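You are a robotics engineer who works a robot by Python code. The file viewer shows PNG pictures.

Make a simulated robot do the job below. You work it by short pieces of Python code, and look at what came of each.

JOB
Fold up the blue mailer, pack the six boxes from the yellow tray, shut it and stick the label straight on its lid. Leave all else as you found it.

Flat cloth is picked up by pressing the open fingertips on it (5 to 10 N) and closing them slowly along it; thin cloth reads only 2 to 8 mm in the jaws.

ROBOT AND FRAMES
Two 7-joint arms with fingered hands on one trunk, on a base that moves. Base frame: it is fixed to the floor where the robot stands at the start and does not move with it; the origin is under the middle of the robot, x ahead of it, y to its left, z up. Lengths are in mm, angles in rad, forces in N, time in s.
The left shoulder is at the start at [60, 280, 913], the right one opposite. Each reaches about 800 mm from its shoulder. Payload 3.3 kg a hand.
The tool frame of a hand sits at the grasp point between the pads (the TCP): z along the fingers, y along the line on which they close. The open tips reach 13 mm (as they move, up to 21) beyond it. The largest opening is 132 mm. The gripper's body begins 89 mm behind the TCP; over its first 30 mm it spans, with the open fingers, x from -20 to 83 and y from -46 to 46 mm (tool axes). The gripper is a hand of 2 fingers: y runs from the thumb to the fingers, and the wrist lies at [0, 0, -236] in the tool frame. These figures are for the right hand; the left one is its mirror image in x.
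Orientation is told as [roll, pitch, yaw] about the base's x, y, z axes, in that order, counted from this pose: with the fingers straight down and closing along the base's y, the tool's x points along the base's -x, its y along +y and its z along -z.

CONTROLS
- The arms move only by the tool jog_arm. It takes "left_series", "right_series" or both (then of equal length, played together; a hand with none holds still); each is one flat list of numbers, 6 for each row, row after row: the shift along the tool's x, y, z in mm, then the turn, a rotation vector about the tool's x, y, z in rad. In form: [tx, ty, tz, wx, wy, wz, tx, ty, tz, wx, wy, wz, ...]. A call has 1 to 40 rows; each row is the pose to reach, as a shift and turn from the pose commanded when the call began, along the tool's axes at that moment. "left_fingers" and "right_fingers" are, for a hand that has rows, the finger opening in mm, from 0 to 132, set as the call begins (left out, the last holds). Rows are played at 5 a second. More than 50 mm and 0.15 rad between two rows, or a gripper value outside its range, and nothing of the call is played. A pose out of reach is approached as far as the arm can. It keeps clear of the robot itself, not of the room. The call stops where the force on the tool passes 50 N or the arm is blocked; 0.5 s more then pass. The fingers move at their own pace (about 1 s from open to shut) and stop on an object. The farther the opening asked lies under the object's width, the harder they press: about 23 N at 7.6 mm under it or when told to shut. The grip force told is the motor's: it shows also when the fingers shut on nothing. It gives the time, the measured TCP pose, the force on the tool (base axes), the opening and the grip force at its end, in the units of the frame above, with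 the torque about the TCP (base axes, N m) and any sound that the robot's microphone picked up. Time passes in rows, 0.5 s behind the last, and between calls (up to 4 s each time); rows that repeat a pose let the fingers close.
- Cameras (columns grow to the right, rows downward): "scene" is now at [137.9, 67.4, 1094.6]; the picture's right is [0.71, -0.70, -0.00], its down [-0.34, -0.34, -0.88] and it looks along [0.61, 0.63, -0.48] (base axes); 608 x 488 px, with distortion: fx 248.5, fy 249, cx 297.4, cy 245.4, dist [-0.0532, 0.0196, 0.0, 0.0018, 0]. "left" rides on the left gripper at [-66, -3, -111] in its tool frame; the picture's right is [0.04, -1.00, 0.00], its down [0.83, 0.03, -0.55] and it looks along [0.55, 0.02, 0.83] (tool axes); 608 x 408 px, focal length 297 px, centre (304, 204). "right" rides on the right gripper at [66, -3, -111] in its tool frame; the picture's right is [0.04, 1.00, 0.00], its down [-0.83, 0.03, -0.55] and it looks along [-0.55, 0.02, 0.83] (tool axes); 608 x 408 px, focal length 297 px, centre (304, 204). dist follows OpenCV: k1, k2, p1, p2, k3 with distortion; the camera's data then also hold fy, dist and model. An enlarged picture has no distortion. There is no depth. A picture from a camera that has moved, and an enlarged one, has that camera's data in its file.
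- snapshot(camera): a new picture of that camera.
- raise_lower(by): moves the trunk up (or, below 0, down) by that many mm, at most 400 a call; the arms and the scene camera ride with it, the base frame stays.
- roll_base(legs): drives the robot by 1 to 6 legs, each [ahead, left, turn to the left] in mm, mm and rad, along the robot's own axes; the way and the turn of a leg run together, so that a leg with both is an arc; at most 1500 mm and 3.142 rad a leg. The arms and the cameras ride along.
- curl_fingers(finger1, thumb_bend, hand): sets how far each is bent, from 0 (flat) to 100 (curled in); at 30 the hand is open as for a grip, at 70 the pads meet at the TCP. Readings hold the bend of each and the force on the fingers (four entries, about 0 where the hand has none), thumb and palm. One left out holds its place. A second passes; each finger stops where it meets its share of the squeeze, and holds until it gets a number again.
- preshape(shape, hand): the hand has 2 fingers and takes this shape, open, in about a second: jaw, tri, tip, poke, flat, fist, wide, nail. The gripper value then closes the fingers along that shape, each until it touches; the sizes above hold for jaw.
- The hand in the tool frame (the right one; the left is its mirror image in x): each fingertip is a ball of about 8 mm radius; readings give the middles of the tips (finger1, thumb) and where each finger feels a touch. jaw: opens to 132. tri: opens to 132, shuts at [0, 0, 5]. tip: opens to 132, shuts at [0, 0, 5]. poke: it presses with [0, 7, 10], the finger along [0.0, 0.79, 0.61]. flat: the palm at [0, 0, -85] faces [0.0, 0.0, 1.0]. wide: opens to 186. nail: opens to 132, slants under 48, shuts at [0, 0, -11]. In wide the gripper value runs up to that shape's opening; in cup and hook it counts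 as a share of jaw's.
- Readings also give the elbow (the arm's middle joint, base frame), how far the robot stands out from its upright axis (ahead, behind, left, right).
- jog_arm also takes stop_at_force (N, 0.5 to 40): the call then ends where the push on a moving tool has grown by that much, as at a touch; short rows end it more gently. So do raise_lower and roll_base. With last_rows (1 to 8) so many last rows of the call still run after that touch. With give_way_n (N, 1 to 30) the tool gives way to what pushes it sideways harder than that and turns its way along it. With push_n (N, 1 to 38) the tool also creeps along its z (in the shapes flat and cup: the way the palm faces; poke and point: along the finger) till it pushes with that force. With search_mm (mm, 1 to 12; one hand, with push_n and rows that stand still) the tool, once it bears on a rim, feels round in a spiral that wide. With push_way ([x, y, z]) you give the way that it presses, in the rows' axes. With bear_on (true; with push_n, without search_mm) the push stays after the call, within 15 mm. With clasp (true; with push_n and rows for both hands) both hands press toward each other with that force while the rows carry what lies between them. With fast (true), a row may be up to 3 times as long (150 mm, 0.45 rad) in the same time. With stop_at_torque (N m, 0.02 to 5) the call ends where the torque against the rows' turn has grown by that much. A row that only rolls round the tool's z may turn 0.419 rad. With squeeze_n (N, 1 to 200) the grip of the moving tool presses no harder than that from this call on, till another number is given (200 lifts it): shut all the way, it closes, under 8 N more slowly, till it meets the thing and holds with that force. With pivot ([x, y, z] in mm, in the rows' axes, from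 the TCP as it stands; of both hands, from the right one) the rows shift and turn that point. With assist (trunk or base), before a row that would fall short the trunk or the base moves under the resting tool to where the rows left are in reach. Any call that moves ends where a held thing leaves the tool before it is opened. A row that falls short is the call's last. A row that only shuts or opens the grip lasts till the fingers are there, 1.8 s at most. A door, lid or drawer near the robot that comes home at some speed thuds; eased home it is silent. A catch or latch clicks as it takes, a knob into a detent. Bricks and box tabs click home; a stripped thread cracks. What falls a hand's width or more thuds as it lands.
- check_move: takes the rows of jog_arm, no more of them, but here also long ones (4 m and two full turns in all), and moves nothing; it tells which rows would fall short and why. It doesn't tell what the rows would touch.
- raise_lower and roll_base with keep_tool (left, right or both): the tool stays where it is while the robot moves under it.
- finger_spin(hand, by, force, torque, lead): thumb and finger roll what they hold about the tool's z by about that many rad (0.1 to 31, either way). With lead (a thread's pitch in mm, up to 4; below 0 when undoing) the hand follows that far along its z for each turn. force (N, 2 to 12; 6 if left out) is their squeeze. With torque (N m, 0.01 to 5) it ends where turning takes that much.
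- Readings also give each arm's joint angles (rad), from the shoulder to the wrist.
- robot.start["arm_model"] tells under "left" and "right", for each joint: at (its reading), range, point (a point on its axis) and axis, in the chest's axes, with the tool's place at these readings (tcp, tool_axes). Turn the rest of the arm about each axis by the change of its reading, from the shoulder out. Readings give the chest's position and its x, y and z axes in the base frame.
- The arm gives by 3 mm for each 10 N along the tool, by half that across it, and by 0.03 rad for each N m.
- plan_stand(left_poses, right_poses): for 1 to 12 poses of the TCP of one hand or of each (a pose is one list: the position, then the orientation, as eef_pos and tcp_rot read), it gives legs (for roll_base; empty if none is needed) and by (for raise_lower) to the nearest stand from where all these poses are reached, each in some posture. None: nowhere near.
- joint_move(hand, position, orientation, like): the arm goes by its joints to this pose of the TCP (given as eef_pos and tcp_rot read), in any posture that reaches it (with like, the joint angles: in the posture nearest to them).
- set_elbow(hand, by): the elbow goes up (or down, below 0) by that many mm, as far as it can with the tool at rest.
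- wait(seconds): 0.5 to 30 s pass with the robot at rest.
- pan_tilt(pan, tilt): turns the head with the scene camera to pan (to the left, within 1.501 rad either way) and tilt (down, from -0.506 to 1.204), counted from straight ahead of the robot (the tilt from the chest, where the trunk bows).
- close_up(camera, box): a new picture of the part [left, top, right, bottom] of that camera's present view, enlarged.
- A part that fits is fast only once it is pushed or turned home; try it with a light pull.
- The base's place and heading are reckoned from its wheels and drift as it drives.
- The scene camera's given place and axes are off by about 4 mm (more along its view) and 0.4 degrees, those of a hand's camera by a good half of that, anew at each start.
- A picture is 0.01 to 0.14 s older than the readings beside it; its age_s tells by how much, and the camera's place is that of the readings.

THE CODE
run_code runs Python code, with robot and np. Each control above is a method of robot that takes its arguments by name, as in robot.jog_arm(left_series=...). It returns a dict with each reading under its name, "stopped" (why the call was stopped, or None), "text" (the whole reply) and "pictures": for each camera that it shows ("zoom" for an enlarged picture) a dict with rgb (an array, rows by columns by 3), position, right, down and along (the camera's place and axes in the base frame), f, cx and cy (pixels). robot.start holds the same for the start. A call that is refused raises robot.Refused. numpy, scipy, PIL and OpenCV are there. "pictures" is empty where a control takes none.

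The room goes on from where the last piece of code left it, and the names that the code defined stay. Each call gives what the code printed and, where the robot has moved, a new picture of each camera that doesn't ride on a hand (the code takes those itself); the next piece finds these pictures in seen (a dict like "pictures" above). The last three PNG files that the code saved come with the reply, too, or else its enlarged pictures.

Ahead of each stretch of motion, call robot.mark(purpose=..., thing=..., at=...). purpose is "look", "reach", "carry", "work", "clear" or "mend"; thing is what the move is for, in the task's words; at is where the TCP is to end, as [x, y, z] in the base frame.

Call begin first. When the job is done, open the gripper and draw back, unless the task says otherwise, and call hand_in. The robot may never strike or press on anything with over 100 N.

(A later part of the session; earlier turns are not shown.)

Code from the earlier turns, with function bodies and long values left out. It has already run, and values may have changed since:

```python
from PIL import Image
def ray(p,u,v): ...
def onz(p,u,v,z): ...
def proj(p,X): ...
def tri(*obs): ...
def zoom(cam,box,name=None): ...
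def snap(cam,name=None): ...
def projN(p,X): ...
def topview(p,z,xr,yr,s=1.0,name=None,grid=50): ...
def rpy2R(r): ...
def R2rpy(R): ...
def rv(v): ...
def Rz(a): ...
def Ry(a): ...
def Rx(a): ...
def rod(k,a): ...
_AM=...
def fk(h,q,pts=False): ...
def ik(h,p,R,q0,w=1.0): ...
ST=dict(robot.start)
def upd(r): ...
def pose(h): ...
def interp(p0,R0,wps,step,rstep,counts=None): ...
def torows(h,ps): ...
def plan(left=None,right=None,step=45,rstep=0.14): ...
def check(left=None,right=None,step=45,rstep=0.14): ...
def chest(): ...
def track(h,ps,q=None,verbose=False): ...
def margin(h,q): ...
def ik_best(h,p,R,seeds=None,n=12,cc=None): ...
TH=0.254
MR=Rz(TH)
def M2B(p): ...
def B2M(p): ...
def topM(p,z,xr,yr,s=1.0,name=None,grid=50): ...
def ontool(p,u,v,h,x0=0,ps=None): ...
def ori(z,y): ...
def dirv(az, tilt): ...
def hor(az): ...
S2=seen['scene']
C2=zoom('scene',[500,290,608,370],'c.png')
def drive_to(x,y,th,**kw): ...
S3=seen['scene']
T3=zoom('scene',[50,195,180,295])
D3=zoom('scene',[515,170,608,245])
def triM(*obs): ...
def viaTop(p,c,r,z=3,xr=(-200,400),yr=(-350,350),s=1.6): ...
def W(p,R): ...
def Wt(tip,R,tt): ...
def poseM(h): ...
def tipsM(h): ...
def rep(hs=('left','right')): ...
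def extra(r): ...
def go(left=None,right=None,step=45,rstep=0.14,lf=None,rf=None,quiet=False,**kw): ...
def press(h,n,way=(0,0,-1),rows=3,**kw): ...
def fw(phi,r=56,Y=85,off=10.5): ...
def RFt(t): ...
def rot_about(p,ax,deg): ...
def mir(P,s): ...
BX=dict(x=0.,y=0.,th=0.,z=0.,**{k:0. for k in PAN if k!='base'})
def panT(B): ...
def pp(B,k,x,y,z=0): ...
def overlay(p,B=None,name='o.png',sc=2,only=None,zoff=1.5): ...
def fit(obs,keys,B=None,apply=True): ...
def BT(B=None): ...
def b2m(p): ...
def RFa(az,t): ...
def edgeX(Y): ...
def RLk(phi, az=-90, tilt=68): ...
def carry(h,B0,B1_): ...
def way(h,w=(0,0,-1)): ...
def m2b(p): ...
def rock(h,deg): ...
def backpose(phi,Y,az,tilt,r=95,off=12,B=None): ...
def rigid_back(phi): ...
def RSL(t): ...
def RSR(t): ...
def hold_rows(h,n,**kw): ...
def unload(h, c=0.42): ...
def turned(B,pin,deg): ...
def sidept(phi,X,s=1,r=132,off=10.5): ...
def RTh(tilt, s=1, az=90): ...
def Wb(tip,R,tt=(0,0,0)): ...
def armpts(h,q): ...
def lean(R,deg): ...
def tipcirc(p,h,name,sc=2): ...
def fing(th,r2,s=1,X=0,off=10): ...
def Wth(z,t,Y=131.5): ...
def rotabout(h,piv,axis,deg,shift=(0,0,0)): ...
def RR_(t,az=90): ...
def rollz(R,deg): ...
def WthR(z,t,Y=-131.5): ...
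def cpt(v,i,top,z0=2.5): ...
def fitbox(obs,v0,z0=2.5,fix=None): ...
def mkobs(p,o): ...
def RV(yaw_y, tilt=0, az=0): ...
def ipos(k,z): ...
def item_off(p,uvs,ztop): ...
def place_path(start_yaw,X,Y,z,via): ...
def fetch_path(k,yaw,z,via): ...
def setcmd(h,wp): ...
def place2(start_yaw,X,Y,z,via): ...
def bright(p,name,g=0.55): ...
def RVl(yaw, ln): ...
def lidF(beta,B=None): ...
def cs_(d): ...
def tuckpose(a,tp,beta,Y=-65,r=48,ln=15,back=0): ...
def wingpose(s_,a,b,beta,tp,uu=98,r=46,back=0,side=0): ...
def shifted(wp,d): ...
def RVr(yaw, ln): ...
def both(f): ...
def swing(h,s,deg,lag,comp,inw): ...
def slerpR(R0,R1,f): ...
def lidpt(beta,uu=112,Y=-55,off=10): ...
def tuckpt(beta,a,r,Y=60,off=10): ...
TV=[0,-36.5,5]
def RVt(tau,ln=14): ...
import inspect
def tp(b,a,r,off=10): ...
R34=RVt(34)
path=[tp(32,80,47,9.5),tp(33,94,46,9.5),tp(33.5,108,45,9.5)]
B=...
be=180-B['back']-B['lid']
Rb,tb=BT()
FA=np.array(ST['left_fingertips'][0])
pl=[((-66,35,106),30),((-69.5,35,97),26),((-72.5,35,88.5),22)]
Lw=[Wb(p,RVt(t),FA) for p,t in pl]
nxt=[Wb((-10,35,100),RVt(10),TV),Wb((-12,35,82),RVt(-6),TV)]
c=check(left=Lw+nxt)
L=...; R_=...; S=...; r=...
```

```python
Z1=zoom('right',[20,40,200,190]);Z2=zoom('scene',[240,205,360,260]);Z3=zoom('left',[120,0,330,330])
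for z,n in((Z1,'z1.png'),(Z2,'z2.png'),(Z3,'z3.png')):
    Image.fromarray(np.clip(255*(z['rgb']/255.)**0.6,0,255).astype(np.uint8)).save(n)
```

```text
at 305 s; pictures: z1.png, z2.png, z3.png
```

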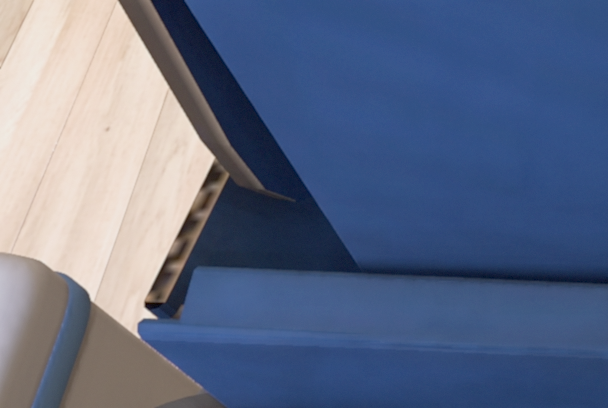

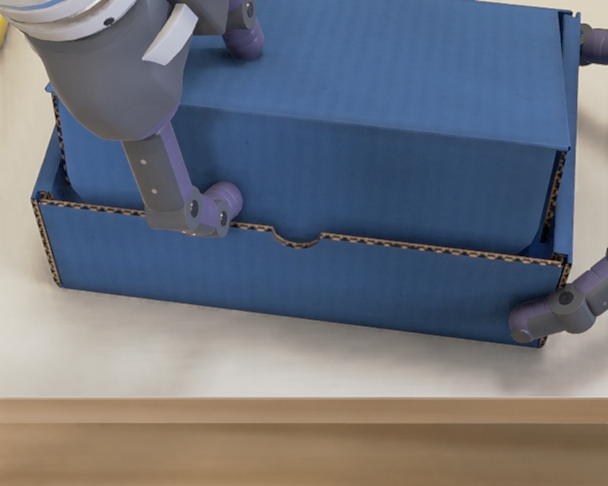

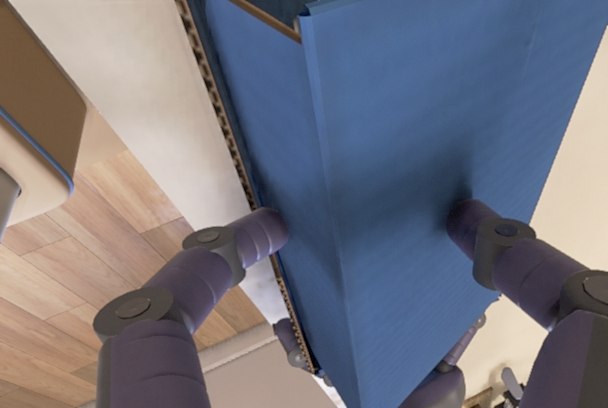

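```python
TA=np.array(ST['left_fingertips'][1]);print(TA,m2b(tipsM('left')[1]))
pl=[((-12,35,111),15),((-15,35,101.5),8),((-17,35,91.5),1),((-18,35,80),-6)]
Lw=[Wb(p,RVt(t),TA) for p,t in pl]
c=check(left=Lw)
if 'short' not in c['text']:
    robot.mark(purpose='work',thing='mailer lid: press shut',at=Lw[-1][0].tolist())
    r=go(left=Lw,step=8,stop_at_force=10)
    print([m2b(t).round(1) for t in tipsM('left')],r.get('left_touch'));rep(('right',))
    L=snap('left','l.png');R_=snap('right','r.png');S=zoom('scene',[200,120,420,300],'s.png')
```

```text
[ -0.5 -36.1   4.3] [ -8.899  34.396 118.7  ]
check 4 rows: every row is in reach
left fingertips at the last pose, as now bent (base frame): [[408.0, 726.0, 905.0], [480.0, 737.0, 898.0]]
   | left_touch: [-, [-5.1, -41.0, 14.2]]
   | right_touch: [[-0.7, 78.9, -18.2], [0.5, -79.9, -13.5]]
   | left joints allow a turn about the tool's z of: [2.967, -3.84]
   | stopped in row 4 (left hand): the held thing left the tool; the commanded pose is now the measured one
t 306.3 stopped: stopped in row 4 (left hand): the held thing left the tool; the commanded pose is now the measured one
left M [-36.3 293.5  89.2] z [-0.06 -0.23 -0.97] y [-0.99  0.1   0.04] F [-0.9  0.4  1.6] w 56.7 g 0.0 tips [array([-71.8, 295.9,  85.1]), array([ -0.8, 289.1,  82.9])] ff [0.0, 0.1, 0.1, 0.0, 2.3, 0.1] q [ 1.9  -0.09 -2.24  1.17 -0.76  0.65 -0.24]
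[array([-84.9,  35.2,  85.1]), array([-13.6,  35.3,  82.9])] [None, [-5.1, -41.0, 14.2]]
t 306.3 stopped: stopped in row 4 (left hand): the held thing left the tool; the commanded pose is now the measured one
right M [ -4.2 147.5  36.9] z [ 0.09  0.86 -0.49] y [ 0.99 -0.11  0.  ] F [ 1.3 -0.3  0.1] w 161.5 g 9.8 tips [array([ 80.5, 136.4,  38.3]), array([-90.8, 154.7,  38.2])] ff [9.9, 0.0, 0.0, 0.0, 7.9, 0.0] q [ 1.09  0.66 -1.38  1.22 -0.68  0.54  2.26]
at 306 s; pictures: scene, l.png, r.png, s.png
```

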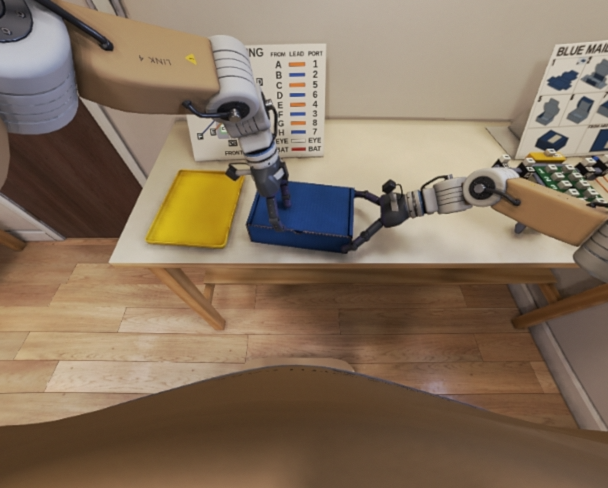

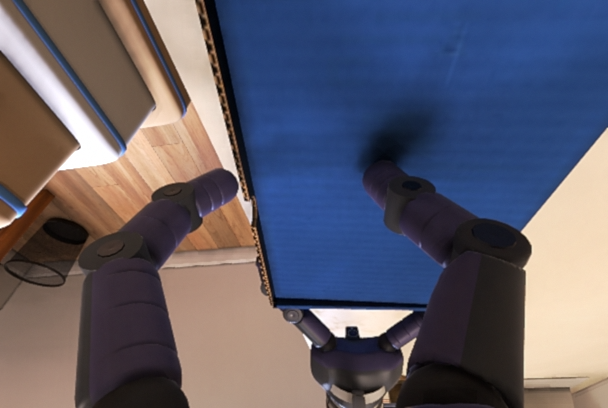

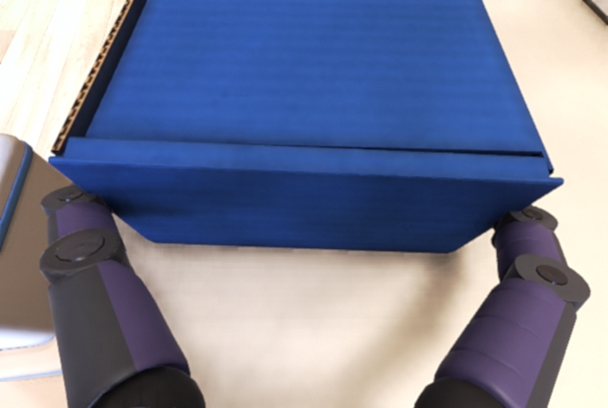

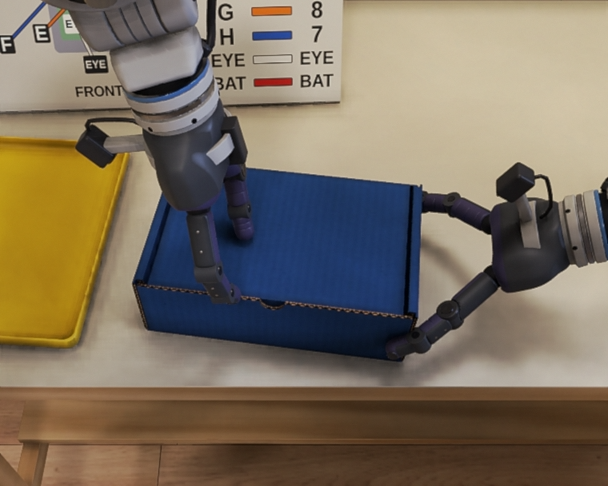

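```python
Z1=zoom('right',[20,40,200,190]);Z2=zoom('scene',[240,175,365,260]);Z3=zoom('right',[430,60,600,200])
for z,n in((Z1,'z1.png'),(Z2,'z2.png'),(Z3,'z3.png')):
    Image.fromarray(np.clip(255*(z['rgb']/255.)**0.6,0,255).astype(np.uint8)).save(n)
```

```text
at 306 s; pictures: z1.png, z2.png, z3.png
```

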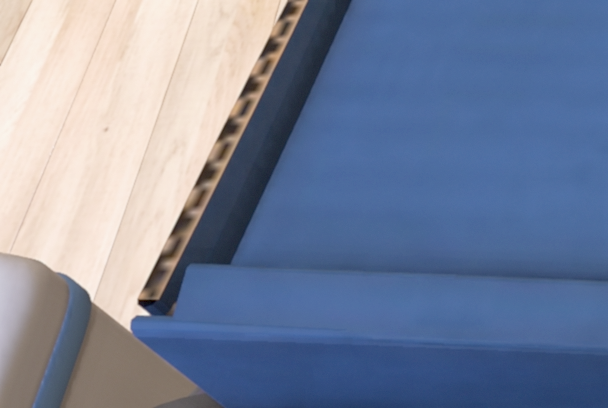

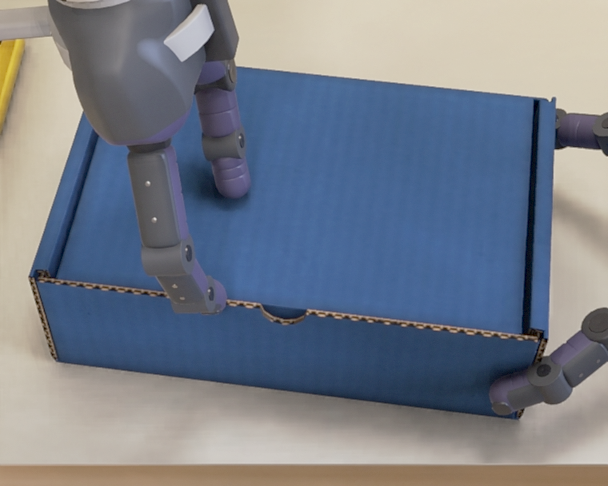

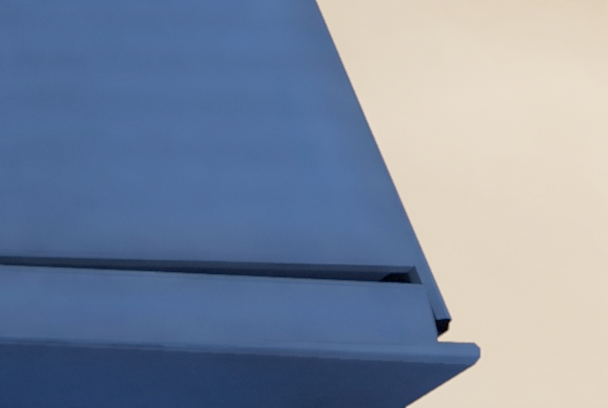

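```python
Image.fromarray(D3['rgb']).save('d3.png');Image.fromarray(C2['rgb']).save('c2.png');Image.fromarray(robot.start['pictures']['scene']['rgb']).save('s0.png')
print(D3['position'],B2M(D3['position']),D3['f'])
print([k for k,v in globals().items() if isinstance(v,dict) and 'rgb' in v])
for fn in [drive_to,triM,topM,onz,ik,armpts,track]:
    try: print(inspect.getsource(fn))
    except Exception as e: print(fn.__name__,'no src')
```

```text
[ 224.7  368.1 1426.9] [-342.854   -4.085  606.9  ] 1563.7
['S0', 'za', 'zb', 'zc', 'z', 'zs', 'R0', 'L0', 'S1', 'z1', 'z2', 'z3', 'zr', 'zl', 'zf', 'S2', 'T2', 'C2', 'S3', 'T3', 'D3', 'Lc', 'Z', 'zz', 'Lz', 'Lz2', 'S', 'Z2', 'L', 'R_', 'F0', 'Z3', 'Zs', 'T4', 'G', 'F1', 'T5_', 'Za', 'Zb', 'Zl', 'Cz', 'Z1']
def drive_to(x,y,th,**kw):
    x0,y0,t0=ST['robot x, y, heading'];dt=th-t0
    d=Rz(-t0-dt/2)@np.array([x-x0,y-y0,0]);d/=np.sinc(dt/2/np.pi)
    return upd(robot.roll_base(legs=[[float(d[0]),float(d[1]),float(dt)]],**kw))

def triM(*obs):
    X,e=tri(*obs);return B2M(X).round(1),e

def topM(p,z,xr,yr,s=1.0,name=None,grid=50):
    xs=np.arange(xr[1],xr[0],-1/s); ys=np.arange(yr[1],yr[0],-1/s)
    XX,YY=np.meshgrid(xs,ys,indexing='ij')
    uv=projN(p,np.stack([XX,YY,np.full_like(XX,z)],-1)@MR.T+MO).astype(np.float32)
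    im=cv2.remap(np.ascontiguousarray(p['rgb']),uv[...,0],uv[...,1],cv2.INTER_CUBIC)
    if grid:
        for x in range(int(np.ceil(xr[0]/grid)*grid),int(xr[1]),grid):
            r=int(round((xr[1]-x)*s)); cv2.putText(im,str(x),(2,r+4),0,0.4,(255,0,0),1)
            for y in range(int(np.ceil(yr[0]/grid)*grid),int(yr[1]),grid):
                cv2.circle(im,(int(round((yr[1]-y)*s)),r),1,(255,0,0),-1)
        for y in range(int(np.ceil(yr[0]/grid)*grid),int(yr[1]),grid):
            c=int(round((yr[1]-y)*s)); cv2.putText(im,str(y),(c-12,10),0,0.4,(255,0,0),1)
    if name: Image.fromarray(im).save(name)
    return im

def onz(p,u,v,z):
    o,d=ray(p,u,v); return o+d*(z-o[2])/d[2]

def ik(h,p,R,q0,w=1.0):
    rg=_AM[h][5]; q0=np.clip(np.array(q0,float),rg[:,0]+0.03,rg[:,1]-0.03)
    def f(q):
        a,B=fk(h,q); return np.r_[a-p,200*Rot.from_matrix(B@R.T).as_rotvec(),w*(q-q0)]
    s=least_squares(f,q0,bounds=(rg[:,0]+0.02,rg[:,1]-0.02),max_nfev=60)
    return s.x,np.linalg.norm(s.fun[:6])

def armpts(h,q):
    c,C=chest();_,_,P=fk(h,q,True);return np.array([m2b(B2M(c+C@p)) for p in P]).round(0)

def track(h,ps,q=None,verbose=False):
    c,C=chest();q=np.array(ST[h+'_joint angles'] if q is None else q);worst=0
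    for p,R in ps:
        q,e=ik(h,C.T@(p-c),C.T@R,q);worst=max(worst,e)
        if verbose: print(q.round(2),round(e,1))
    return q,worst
at 306 s; pictures: d3.png, c2.png, s0.png
```

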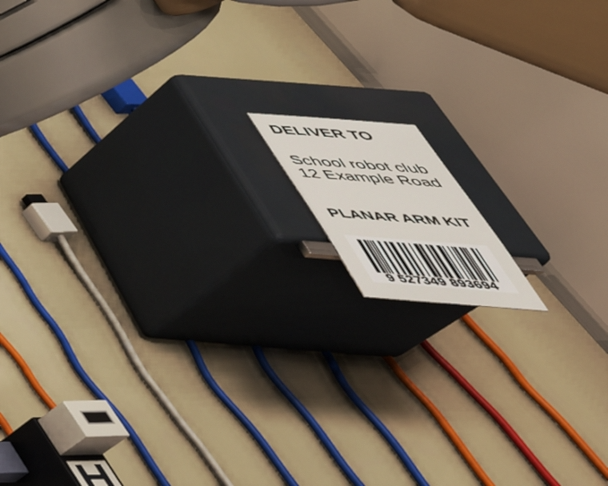

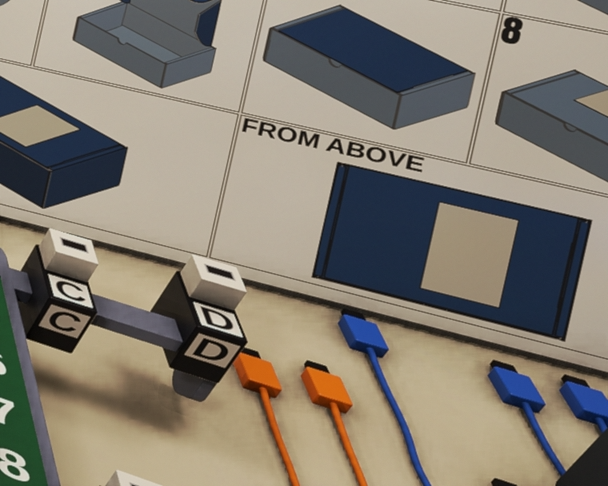

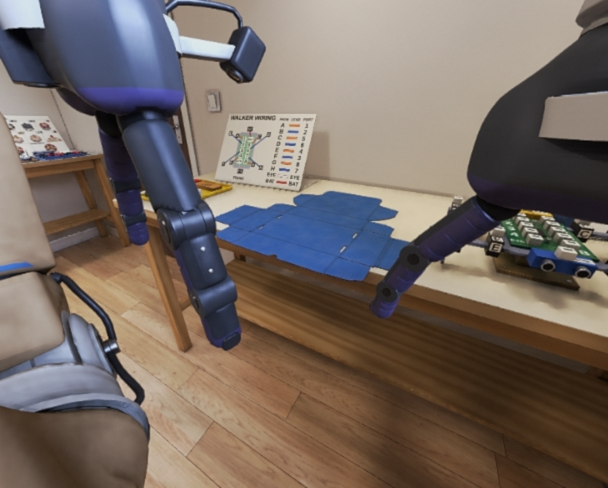

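```python
def onM(p,u,v,z): return B2M(onz(p,u,v,820+z)).round(1)
for n,uv in dict(bLR=(60,181),bLF=(143,338),bRF=(398,357)).items(): print(n,onM(D3,*uv,2))
for z in (60,70,80,90,100):
    print(z,[onM(D3,*uv,z)[:2].tolist() for uv in [(172,76),(277,238),(550,257),(430,93)]],'label',[onM(D3,*uv,z)[:2].tolist() for uv in [(247,113),(417,125),(548,310),(364,297)]])
for k in ['S1','S2','S3','T2','T3']:
    print(k,B2M(globals()[k]['position']).round(0),globals()[k]['along'].round(2),globals()[k]['f'])
Image.fromarray(S3['rgb']).save('a.png');Image.fromarray(S2['rgb']).save('b.png');Image.fromarray(T3['rgb']).save('c.png')
```

```text
bLR [ 239.5 -768.7    2. ]
bLF [ 135.2 -757.5    2. ]
bRF [ 124.3 -875.     2. ]
60 [[255.3, -786.7], [148.4, -777.9], [137.6, -896.5], [244.0, -907.9]] label [[229.6, -809.6], [221.8, -887.8], [106.4, -874.9], [113.4, -797.0]]
70 [[244.4, -772.4], [139.4, -763.8], [128.8, -880.1], [233.3, -891.4]] label [[219.1, -794.9], [211.5, -871.7], [98.1, -858.9], [105.0, -782.5]]
80 [[233.4, -758.1], [130.4, -749.6], [120.0, -863.8], [222.5, -874.9]] label [[208.6, -780.1], [201.2, -855.5], [89.9, -843.0], [96.7, -768.0]]
90 [[222.5, -743.8], [121.4, -735.5], [111.2, -847.5], [211.8, -858.4]] label [[198.2, -765.4], [190.8, -839.3], [81.7, -827.1], [88.4, -753.5]]
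100 [[211.6, -729.5], [112.5, -721.3], [102.4, -831.2], [201.1, -841.8]] label [[187.7, -750.7], [180.5, -823.2], [73.5, -811.2], [80.0, -739.0]]
S1 [-553. -260.  558.] [ 0.61  0.63 -0.48] 248.5
S2 [-558. -261.  648.] [ 0.61  0.63 -0.48] 248.5
S3 [-343.   -4.  607.] [ 0.52  0.14 -0.84] 248.5
T2 [-558. -261.  648.] [ 0.61  0.63 -0.48] 1475.6
T3 [-343.   -4.  607.] [ 0.52  0.14 -0.84] 1088.2
at 306 s; pictures: a.png, b.png, c.png
```

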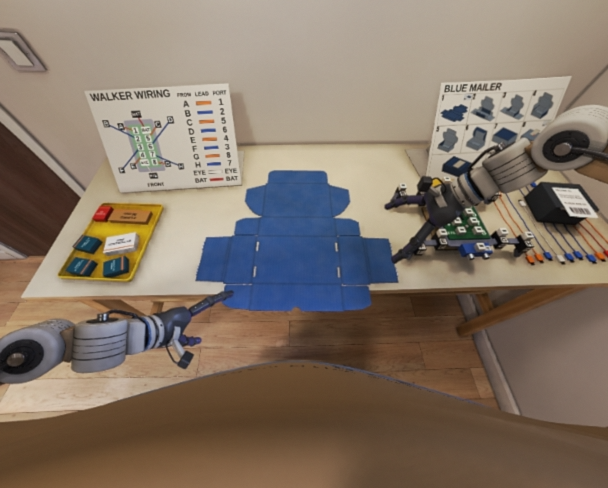

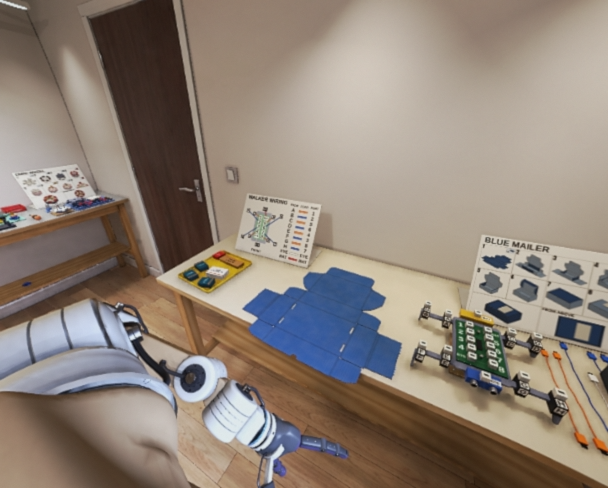

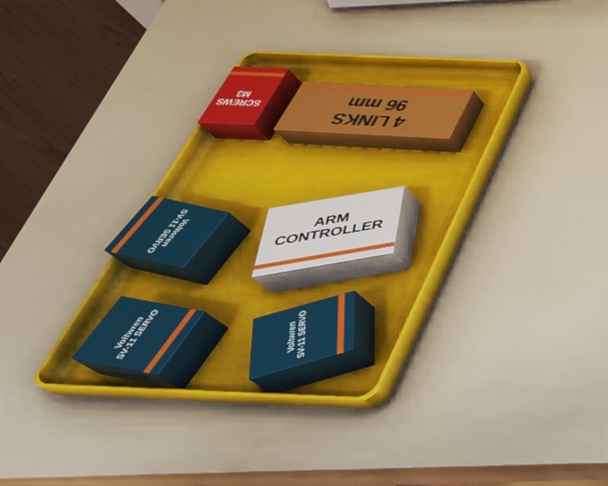

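```python
Zw=zoom('scene',[470,240,608,440],'w.png')
x0,y0,t0=ST['robot x, y, heading'];print('base M',B2M([x0,y0,820]),np.degrees(t0-TH))
S=snap('scene')
for uv in [(508,284),(530,340),(556,405)]: print(uv,onM(S,*uv,-820))
print(onM(S3,486,385,-820),onM(S3,455,296,-820))
def RLb(az,dn): # right hand level, finger on top; az heading, dn = pitch down
    z=dirv(az,90-dn);return ori(z,[0,0,1])
d=np.array([18,642,0.])
p0,R0_=poseM('right')
Rw=[W(p0+Rb@[0,-45,30],R0_),W([10,-10,140],slerpR(R0_,RLb(-6,5),0.45)),W(np.array([20,-804,165])+d,RLb(-6,5)),W(np.array([60,-808,80])+d,RLb(-6,0)),W(np.array([107,-813,75])+d,RLb(-6,0))]
c=check(right=Rw)
q=np.array(ST['right_joint angles'])
P=plan(None,Rw,45,0.14)['right']
for i,(p,R) in enumerate(P):
    q,e=track('right',[(p,R)],q)
    if i%3==0 or i==len(P)-1: print(i,q.round(2),round(e,1),[b2m(a).round(0).tolist() for a in armpts('right',q)[[3,5]]])
print(_AM['right'][5].T)
```

```text
base M [-488.295  255.489    0.   ] 1.8334649444186328
(508, 284) [ 228.8 -982.6 -820. ]
(530, 340) [ -91.6 -965.2 -820. ]
(556, 405) [-379.1 -946.4 -820. ]
[-274.3 -968.9 -820. ] [ 206.5 -965.2 -820. ]
check 20 rows: every row is in reach
right fingertips at the last pose, as now bent (base frame): [[718.0, 324.0, 981.0], [718.0, 324.0, 809.0]]
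0 [ 1.11  0.71 -1.38  1.24 -0.71  0.57  2.26] 0.0 [[-232.0, -192.0, 278.0], [-28.0, -79.0, 169.0]]
3 [ 1.13  0.98 -1.31  1.62 -0.66  0.3   2.31] 0.0 [[-276.0, -251.0, 307.0], [-70.0, -115.0, 228.0]]
6 [ 1.13  1.2  -1.28  1.97 -0.57 -0.12  2.28] 0.0 [[-323.0, -287.0, 332.0], [-128.0, -122.0, 271.0]]
9 [ 1.02  1.34 -1.31  2.15 -0.28 -0.52  2.01] 0.0 [[-360.0, -303.0, 339.0], [-173.0, -124.0, 266.0]]
12 [ 0.78  1.33 -1.42  2.14  0.52 -0.71  1.31] 0.0 [[-373.0, -303.0, 315.0], [-197.0, -129.0, 225.0]]
15 [ 0.62  1.11 -1.46  1.84  1.03 -0.55  0.94] 0.0 [[-355.0, -275.0, 258.0], [-183.0, -139.0, 150.0]]
18 [ 0.62  0.86 -1.45  1.33  0.97 -0.36  1.13] 0.0 [[-324.0, -227.0, 210.0], [-133.0, -143.0, 78.0]]
19 [ 0.66  0.81 -1.43  1.21  0.9  -0.32  1.19] 0.0 [[-311.0, -215.0, 207.0], [-110.0, -147.0, 75.0]]
[[-1.152 -0.401 -2.566  0.035 -1.466 -2.007 -3.002]
 [ 2.967  2.566  2.566  2.513  1.466  2.007  3.002]]
at 306 s; pictures: scene, w.png
```

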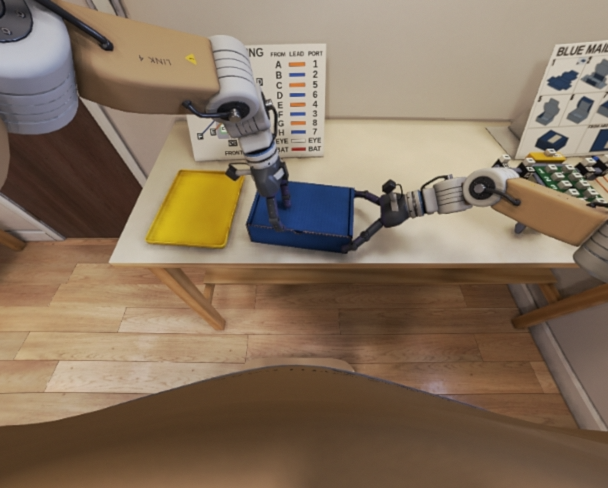

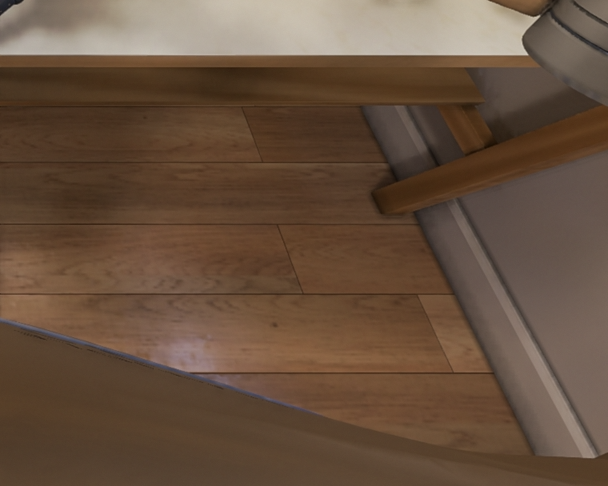

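```python
def relpose(w,stand):
    # pose w (base frame) as seen from a stand (M x,y,heading deg), moved to the present stand
    x0,y0,t0=ST['robot x, y, heading'];s=M2B([stand[0],stand[1],0]);s[2]=0;t=TH+np.radians(stand[2])
    Q=Rz(t0-t);return (np.array([x0,y0,0])+Q@(w[0]-s),Q@w[1])
STA=(-430,-270,0);STB=(-525,290,-15)
pl,Rl=poseM('left');pr,Rr=poseM('right')
RLp=Rb@ori(dirv(0,25),[0,1,0])
Lpark=relpose(W(b2m([-40,20,230]),RLp),STB)
Rpre=relpose(W([20,-804,165],RLb(-6,5)),STA)
print(B2M(Lpark[0]),B2M(Rpre[0]))
L1=[W(pl+[0,0,8],Rl),W(pl+[0,0,45],Rl)]
R1=[W(pr+Rb@[0,-3,1],Rr),W(pr+Rb@[0,-35,18],Rr)]
Rrest=[W([-5,-40,150],slerpR(Rr,MR.T@Rpre[1],0.45)),Rpre,relpose(W([60,-808,80],RLb(-6,0)),STA),relpose(W([107,-813,75],RLb(-6,0)),STA)]
c=check(left=L1+[Lpark],right=R1+Rrest)
c2=check(left=L1+[Lpark,relpose(Wb([55,-20,90],RLp),STB)],right=R1+Rrest[:2]+[relpose(Wb([-38,-20,113],Rb@RLb(0,22)),STB)])
if 'short' not in c['text']:
    robot.mark(purpose='clear',thing='blue mailer',at=R1[-1][0].tolist())
    r=go(left=L1,right=R1,step=25,rf=183)
    L=snap('left','l.png');R_=snap('right','r.png');S=zoom('scene',[200,120,420,300],'s.png')
```

```text
[ -9.189 386.245 230.   ] [ -21.44 -263.84  165.  ]
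check 20 rows: every row is in reach
left fingertips at the last pose, as now bent (base frame): [[437.0, 863.0, 1045.0], [468.0, 798.0, 1045.0]]
right fingertips at the last pose, as now bent (base frame): [[686.0, 213.0, 982.0], [686.0, 213.0, 810.0]]
check 29 rows: right hand would fall short: row 28, 29 (row 28: the arm would meet the robot's body; short by 42.0 mm and 0.035 rad; another posture of the arm reaches the last pose; with assist the robot looks for a place from which the rows are in reach)
left fingertips at the last pose, as now bent (base frame): [[539.0, 867.0, 905.0], [570.0, 802.0, 905.0]]
right fingertips at the last pose, as now bent (base frame): [[495.0, 808.0, 1012.0], [438.0, 779.0, 853.0]]
   | left joints allow a turn about the tool's z of: [2.967, -3.665]
   | right joints allow a turn about the tool's z of: [1.222, -5.934]
t 307.4 stopped: None
left M [-36.7 293.4 134.5] z [-0.06 -0.22 -0.97] y [-0.99  0.1   0.04] F [-0.3  0.2 -0.8] w 56.3 g 0.1 tips [array([-73.5, 295.8, 131.7]), array([ -1.2, 289. , 128.1])] ff [0.0, 0.0, 0.0, 0.1, 0.0, 0.0] q [ 2.   -0.08 -2.21  1.18 -0.81  0.72 -0.24]
right M [ -7.6 111.1  55.6] z [ 0.09  0.86 -0.49] y [ 0.99 -0.1  -0.  ] F [-0.5 -0.2 -0.2] w 182.3 g 0.0 tips [array([91. , 91.9, 60.7]), array([-108.4,  109.9,   62.8])] ff [0.1, 0.1, 0.0, 0.0, 0.0, 0.0] q [ 1.12  0.75 -1.37  1.26 -0.73  0.59  2.25]
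at 307 s; pictures: scene, l.png, r.png, s.png
```

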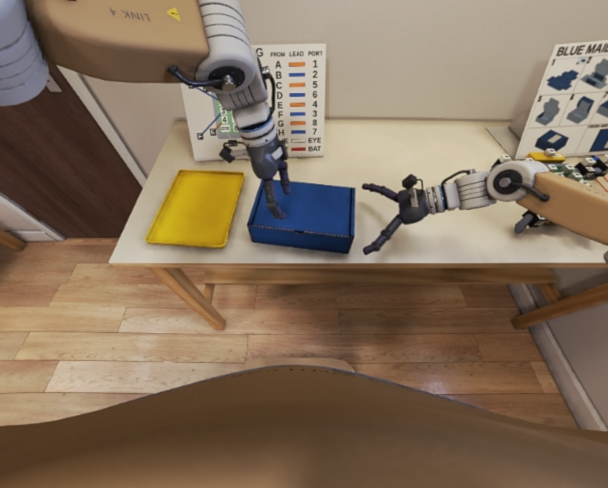

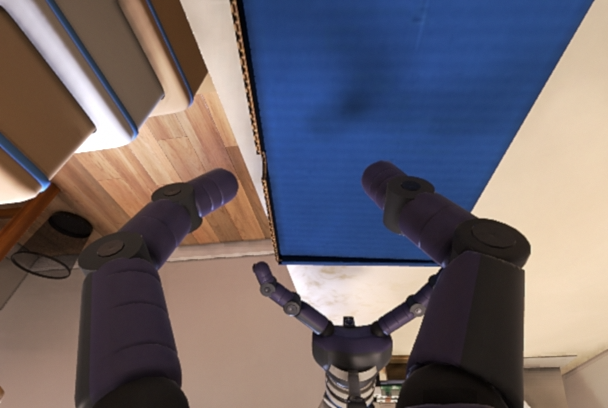

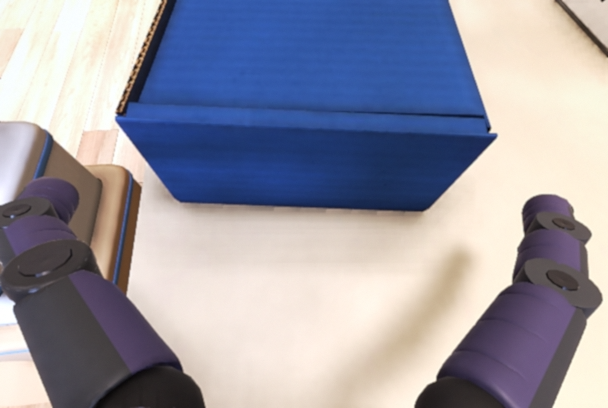

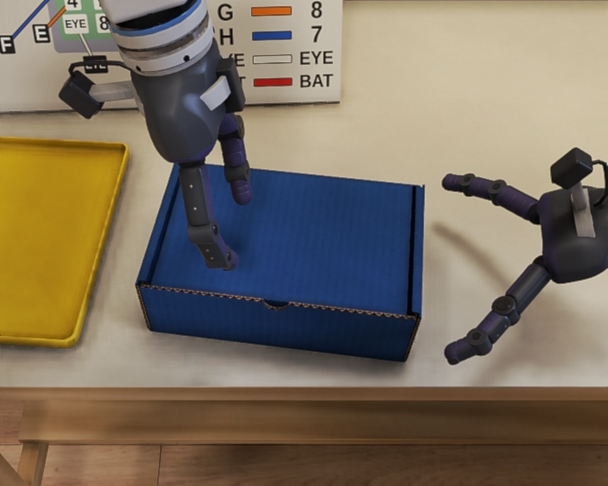

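```python
Sbox=zoom('scene',[235,165,370,270]);Rbox=R_;Lbox=L
Rw=[W([-5,-40,150],slerpR(Rr,MR.T@Rpre[1],0.45)),Rpre]
pl,Rl=poseM('left')
Lw=[W((pl+B2M(Lpark[0]))/2+[0,0,10],slerpR(Rl,MR.T@Lpark[1],0.5)),Lpark]
c=check(left=Lw,right=Rw)
if 'short' not in c['text']:
    robot.mark(purpose='reach',thing='label on the dispenser',at=M2B([107,-813,75]).tolist())
    r=go(left=Lw,right=Rw,rf=36,lf=40)
    print(B2M(r['right_elbow']),B2M(r['left_elbow']),r['stands out'],r['right_fingertips'])
    for st in [(-525,290,-15),(-545,340,-15),(-540,380,-20),(-560,330,-10),(-560,330,-20),(-530,420,-25)]:
        print(st);c2=check(left=[relpose(Wb([55,-20,90],RLp),st)],right=[relpose(Wb([-38,-20,190],Rb@RLb(0,10)),st),relpose(Wb([-38,-20,113],Rb@RLb(0,22)),st),relpose(Wb([-68,-20,125],Rb@RLb(0,22)),st)])
```

```text
check 13 rows: every row is in reach
left fingertips at the last pose, as now bent (base frame): [[436.0, 864.0, 1045.0], [468.0, 798.0, 1045.0]]
right fingertips at the last pose, as now bent (base frame): [[598.0, 199.0, 1087.0], [579.0, 195.0, 888.0]]
   | left joints allow a turn about the tool's z of: [1.745, -4.538]
   | right joints allow a turn about the tool's z of: [1.745, -4.189]
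t 311.1 stopped: None
left M [ -9.3 388.2 230.3] z [ 0.41  0.08 -0.91] y [-0.2   0.98  0.  ] F [ 0.9 -0.3  0.7] w 40.0 g 0.0 tips [array([-12.9, 416.2, 225.8]), array([ -1.6, 360.5, 225.7])] ff [0.1, 0.1, 0.0, 0.1, 0.0, 0.0] q [ 2.4   0.   -2.25  1.68 -0.94  0.31 -1.35]
right M [ -20.9 -259.8  164.7] z [ 0.99 -0.08 -0.08] y [ 0.08 -0.01  1.  ] F [ 0.1  0.4 -0.5] w 35.5 g 0.0 tips [array([ -13.6, -260.5,  189.8]), array([ -18.4, -260.1,  138. ])] ff [0.0, 0.0, 0.0, 0.0, 0.0, 0.1] q [ 0.56  1.53 -1.58  1.95  1.04 -0.34  1.22]
[-426.835 -317.23   350.   ] [-253.585  518.862  581.7  ] [512.0, 283.0, 342.0, 632.0] [[-0.1, 25.6, 5.2], [-0.1, -26.4, 4.7]]
(-525, 290, -15)
check 17 rows: right hand would fall short: row 12, 13, 14, 15, 16, 17 (row 12: the arm would meet the robot's body; short by 10.0 mm and 0.0 rad; another posture of the arm reaches the last pose; with assist the robot looks for a place from which the rows are in reach)
left fingertips at the last pose, as now bent (base frame): [[544.0, 860.0, 905.0], [569.0, 808.0, 905.0]]
right fingertips at the last pose, as now bent (base frame): [[453.0, 785.0, 966.0], [435.0, 776.0, 918.0]]
(-545, 340, -15)
check 16 rows: left hand would fall short: row 4, 5, 6, 7, 8, 9, 10, 11, 12, 13, 14, 15, 16 (row 4: the arm would meet the robot's body; short by 7.0 mm and 0.0 rad; the last pose is in reach with the trunk moved by -50.0 mm; with assist the robot looks for a place from which the rows are in reach)
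left fingertips at the last pose, as now bent (base frame): [[587.0, 827.0, 905.0], [612.0, 776.0, 906.0]]
right fingertips at the last pose, as now bent (base frame): [[496.0, 753.0, 966.0], [478.0, 744.0, 918.0]]
(-540, 380, -20)
check 16 rows: left hand would fall short: row 4, 5, 6, 7, 8, 9, 10, 11, 12, 13, 14, 15, 16 (row 4: the arm would meet the robot's body; short by 8.0 mm and 0.0 rad; another posture of the arm reaches the last pose; with assist the robot looks for a place from which the rows are in reach)
left fingertips at the last pose, as now bent (base frame): [[583.0, 841.0, 905.0], [612.0, 792.0, 905.0]]
right fingertips at the last pose, as now bent (base frame): [[499.0, 759.0, 966.0], [482.0, 748.0, 918.0]]
(-560, 330, -10)
check 15 rows: left hand would fall short: row 4, 5, 6, 7, 8, 9, 10, 11, 12, 13, 14, 15 (row 4: the arm would meet the robot's body; short by 10.0 mm and 0.0 rad; no clear posture reaches the last pose from here; it does with the base 71.0 mm ahead and -71.0 to the left; it does with the tool turned by [-0.175, -0.471, -0.157] rad about the base axes; with assist the robot looks for a place from which the rows are in reach)
left fingertips at the last pose, as now bent (base frame): [[615.0, 793.0, 906.0], [635.0, 739.0, 906.0]]
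right fingertips at the last pose, as now bent (base frame): [[518.0, 726.0, 966.0], [500.0, 719.0, 918.0]]
(-560, 330, -20)
check 17 rows: left hand would fall short: row 5, 6, 7, 8, 9, 10, 11, 12, 13, 14, 15, 16, 17 (row 5: the arm would meet the robot's body; short by 9.0 mm and 0.0 rad; another posture of the arm reaches the last pose; with assist the robot looks for a place from which the rows are in reach)
right hand would fall short: row 14 (row 14: the arm would meet the robot's body; short by 23.0 mm and 0.017 rad; another posture of the arm reaches the last pose; with assist the robot looks for a place from which the rows are in reach)
left fingertips at the last pose, as now bent (base frame): [[570.0, 893.0, 905.0], [599.0, 844.0, 905.0]]
right fingertips at the last pose, as now bent (base frame): [[485.0, 811.0, 966.0], [468.0, 800.0, 917.0]]
(-530, 420, -25)
check 16 rows: left hand would fall short: row 4, 5, 6, 7, 8, 9, 10, 11, 12, 13, 14, 15, 16 (row 4: the arm would meet the robot's body; short by 9.0 mm and 0.0 rad; another posture of the arm reaches the last pose; with assist the robot looks for a place from which the rows are in reach)
left fingertips at the last pose, as now bent (base frame): [[577.0, 852.0, 905.0], [611.0, 806.0, 905.0]]
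right fingertips at the last pose, as now bent (base frame): [[500.0, 763.0, 966.0], [485.0, 752.0, 918.0]]
at 311 s; pictures: scene, 642_zoom.png
```

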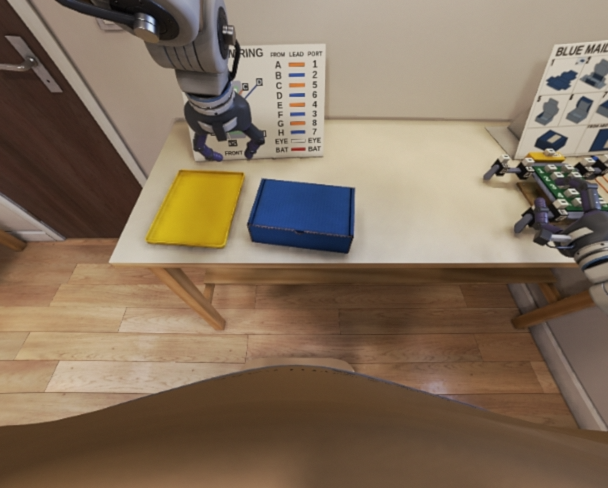

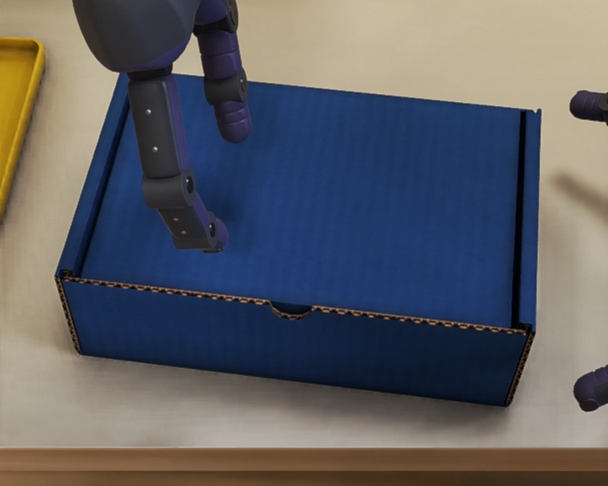

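```python
R_=snap('right','r.png');Sb2=zoom('scene',[235,165,370,270],'s.png');Zk=zoom('scene',[470,130,608,250],'k.png')
```

```text
at 311 s; pictures: r.png, s.png, k.png
```

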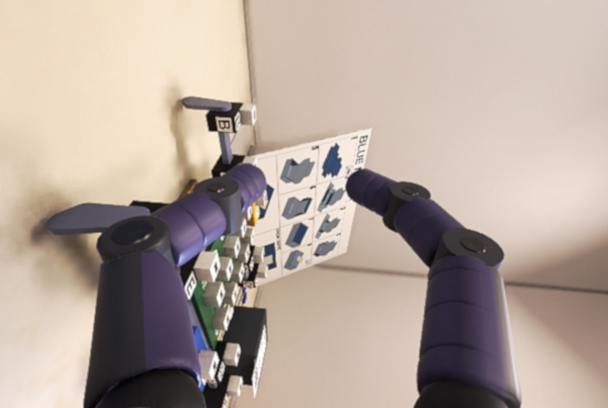

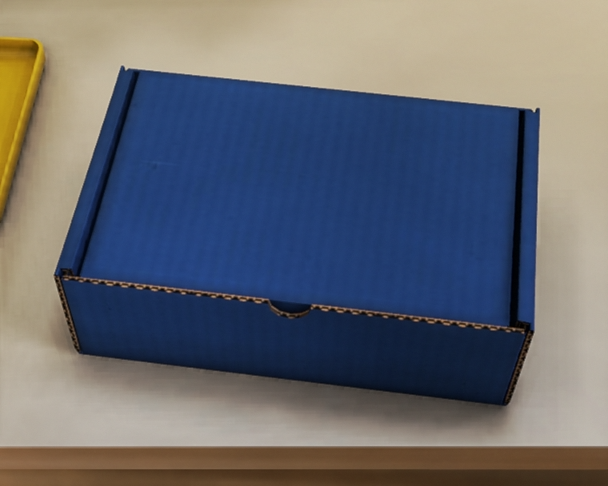

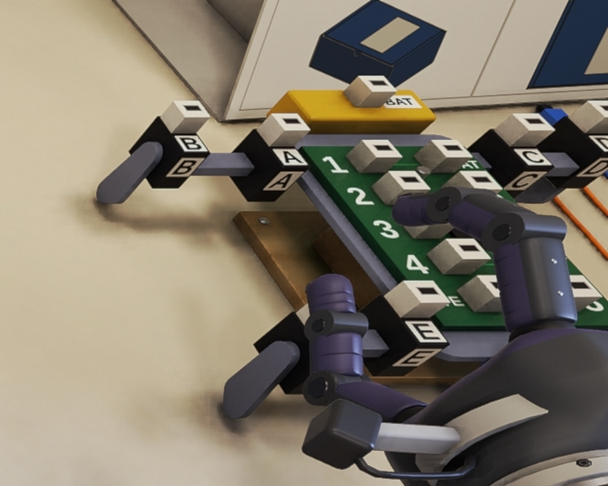

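```python
print('port B top',triM((Zk,188,106),(R_,256,113)))
print('port E top',triM((Zk,428,289),(R_,196,288)))
print('foot',triM((Zk,232,412),(R_,50,224)))
Zr=zoom('right',[150,180,330,408],'zr.png')
# the knuckle: ray of its outer edge cut with the hand's mid plane
p,R=pose('right')
for uv in [(98,240),(88,395),(197,186),(130,237),(215,188)]:
    o,d=ray(R_,*uv);t=((p-o)@R[:,0])/(d@R[:,0]);print(uv,(R.T@(o+t*d-p)).round(1),B2M(o+t*d).round(0))
```

```text
port B top (array([ 203. , -315.1,   88. ]), [3.2, 3.2])
port E top (array([  56.7, -437.1,   53.5]), [10.6, 10.6])
foot (array([   8.4, -327.3,   -9.5]), [0.6, 0.6])
(98, 240) [ -0.  -66.1 -39.4] [ -66. -256.  102.]
(88, 395) [ -0.  -42.2 -84.5] [-108. -253.  130.]
(197, 186) [ -0.  -45.4  -3.6] [ -28. -259.  120.]
(130, 237) [ -0.  -56.9 -37.5] [ -63. -256.  111.]
(215, 188) [ -0.  -37.5  -4.7] [ -29. -259.  128.]
at 311 s; pictures: zr.png
```

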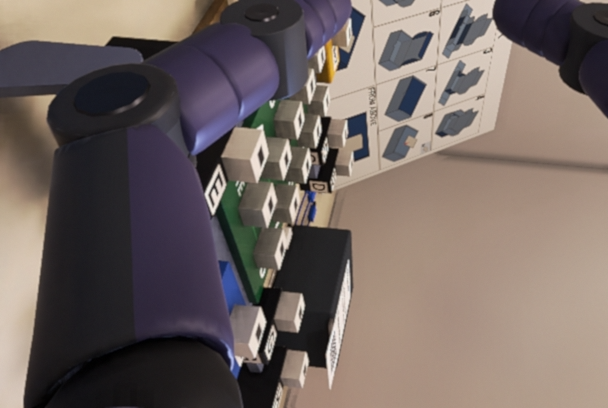

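```python
STA=(-460,-255,0)
s=M2B([STA[0],STA[1],0])
robot.mark(purpose='reach',thing='label on the dispenser',at=M2B([107,-813,75]).tolist())
r=drive_to(s[0],s[1],TH+np.radians(STA[2]));extra(r);rep()
x0,y0,t0=ST['robot x, y, heading'];print('base M',B2M([x0,y0,820]),np.degrees(t0-TH),r['stands out'],B2M(r['right_elbow']))
R_=snap('right','r.png');S=snap('scene')
u,v=proj(S,M2B([150,-815,75]));print(u,v)
Sd=zoom('scene',[u-60,v-48,u+60,v+48],'s.png')
```

```text
t 314.5 stopped: None
left M [  16.8 -133.8  231. ] z [ 0.41  0.07 -0.91] y [-0.16  0.99  0.  ] F [-0.2 -0.1  0.6] w 40.0 g 0.2 tips [array([  14.2, -105.7,  226.6]), array([  23.4, -161.8,  226.3])] ff [0.1, 0.1, 0.0, 0.0, 0.1, 0.1] q [ 2.4  -0.   -2.25  1.68 -0.94  0.31 -1.35]
right M [ -20.5 -779.9  164.1] z [ 0.99 -0.12 -0.09] y [ 0.09 -0.01  1.  ] F [-0.8  0.6 -0.1] w 35.5 g 0.0 tips [array([ -13.1, -780.8,  189.1]), array([ -18.1, -780.4,  137.4])] ff [0.1, 0.0, 0.1, 0.0, 0.0, 0.0] q [ 0.56  1.53 -1.58  1.95  1.03 -0.34  1.21]
base M [-465.342 -249.067    0.   ] -0.7448451336700709 [512.0, 280.0, 341.0, 633.0] [-428.854 -815.303  350.9  ]
501.6538477524394 171.14399943366178
at 315 s; pictures: scene, r.png, s.png
```

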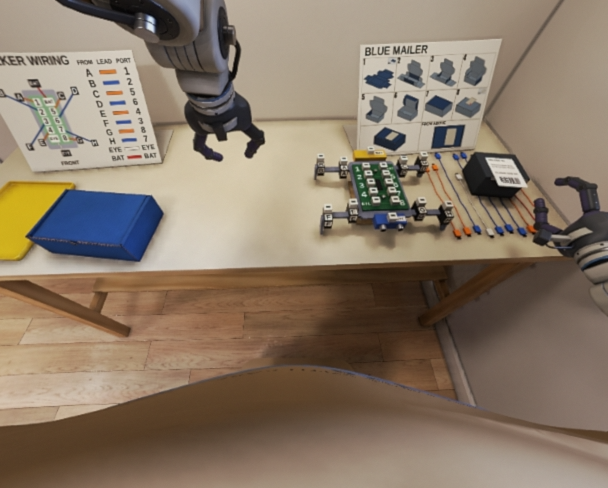

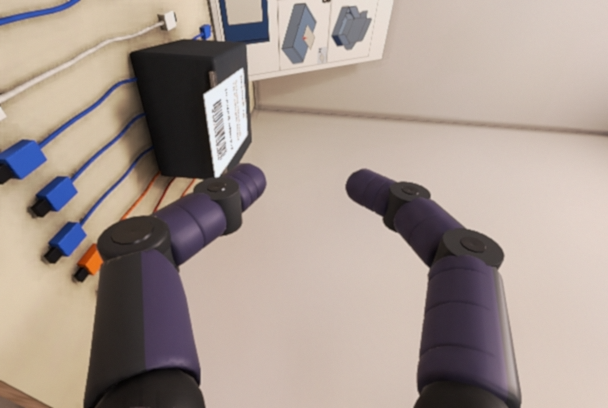

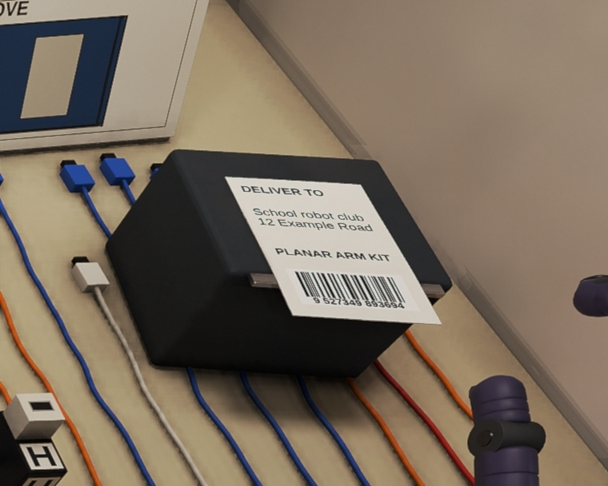

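```python
Rd=zoom('right',[150,50,330,190],'rd.png');Cc=zoom('scene',[350,35,510,163],'cc.png');Cd=zoom('scene',[405,100,485,164],'cd.png')
```

```text
at 315 s; pictures: rd.png, cc.png, cd.png
```

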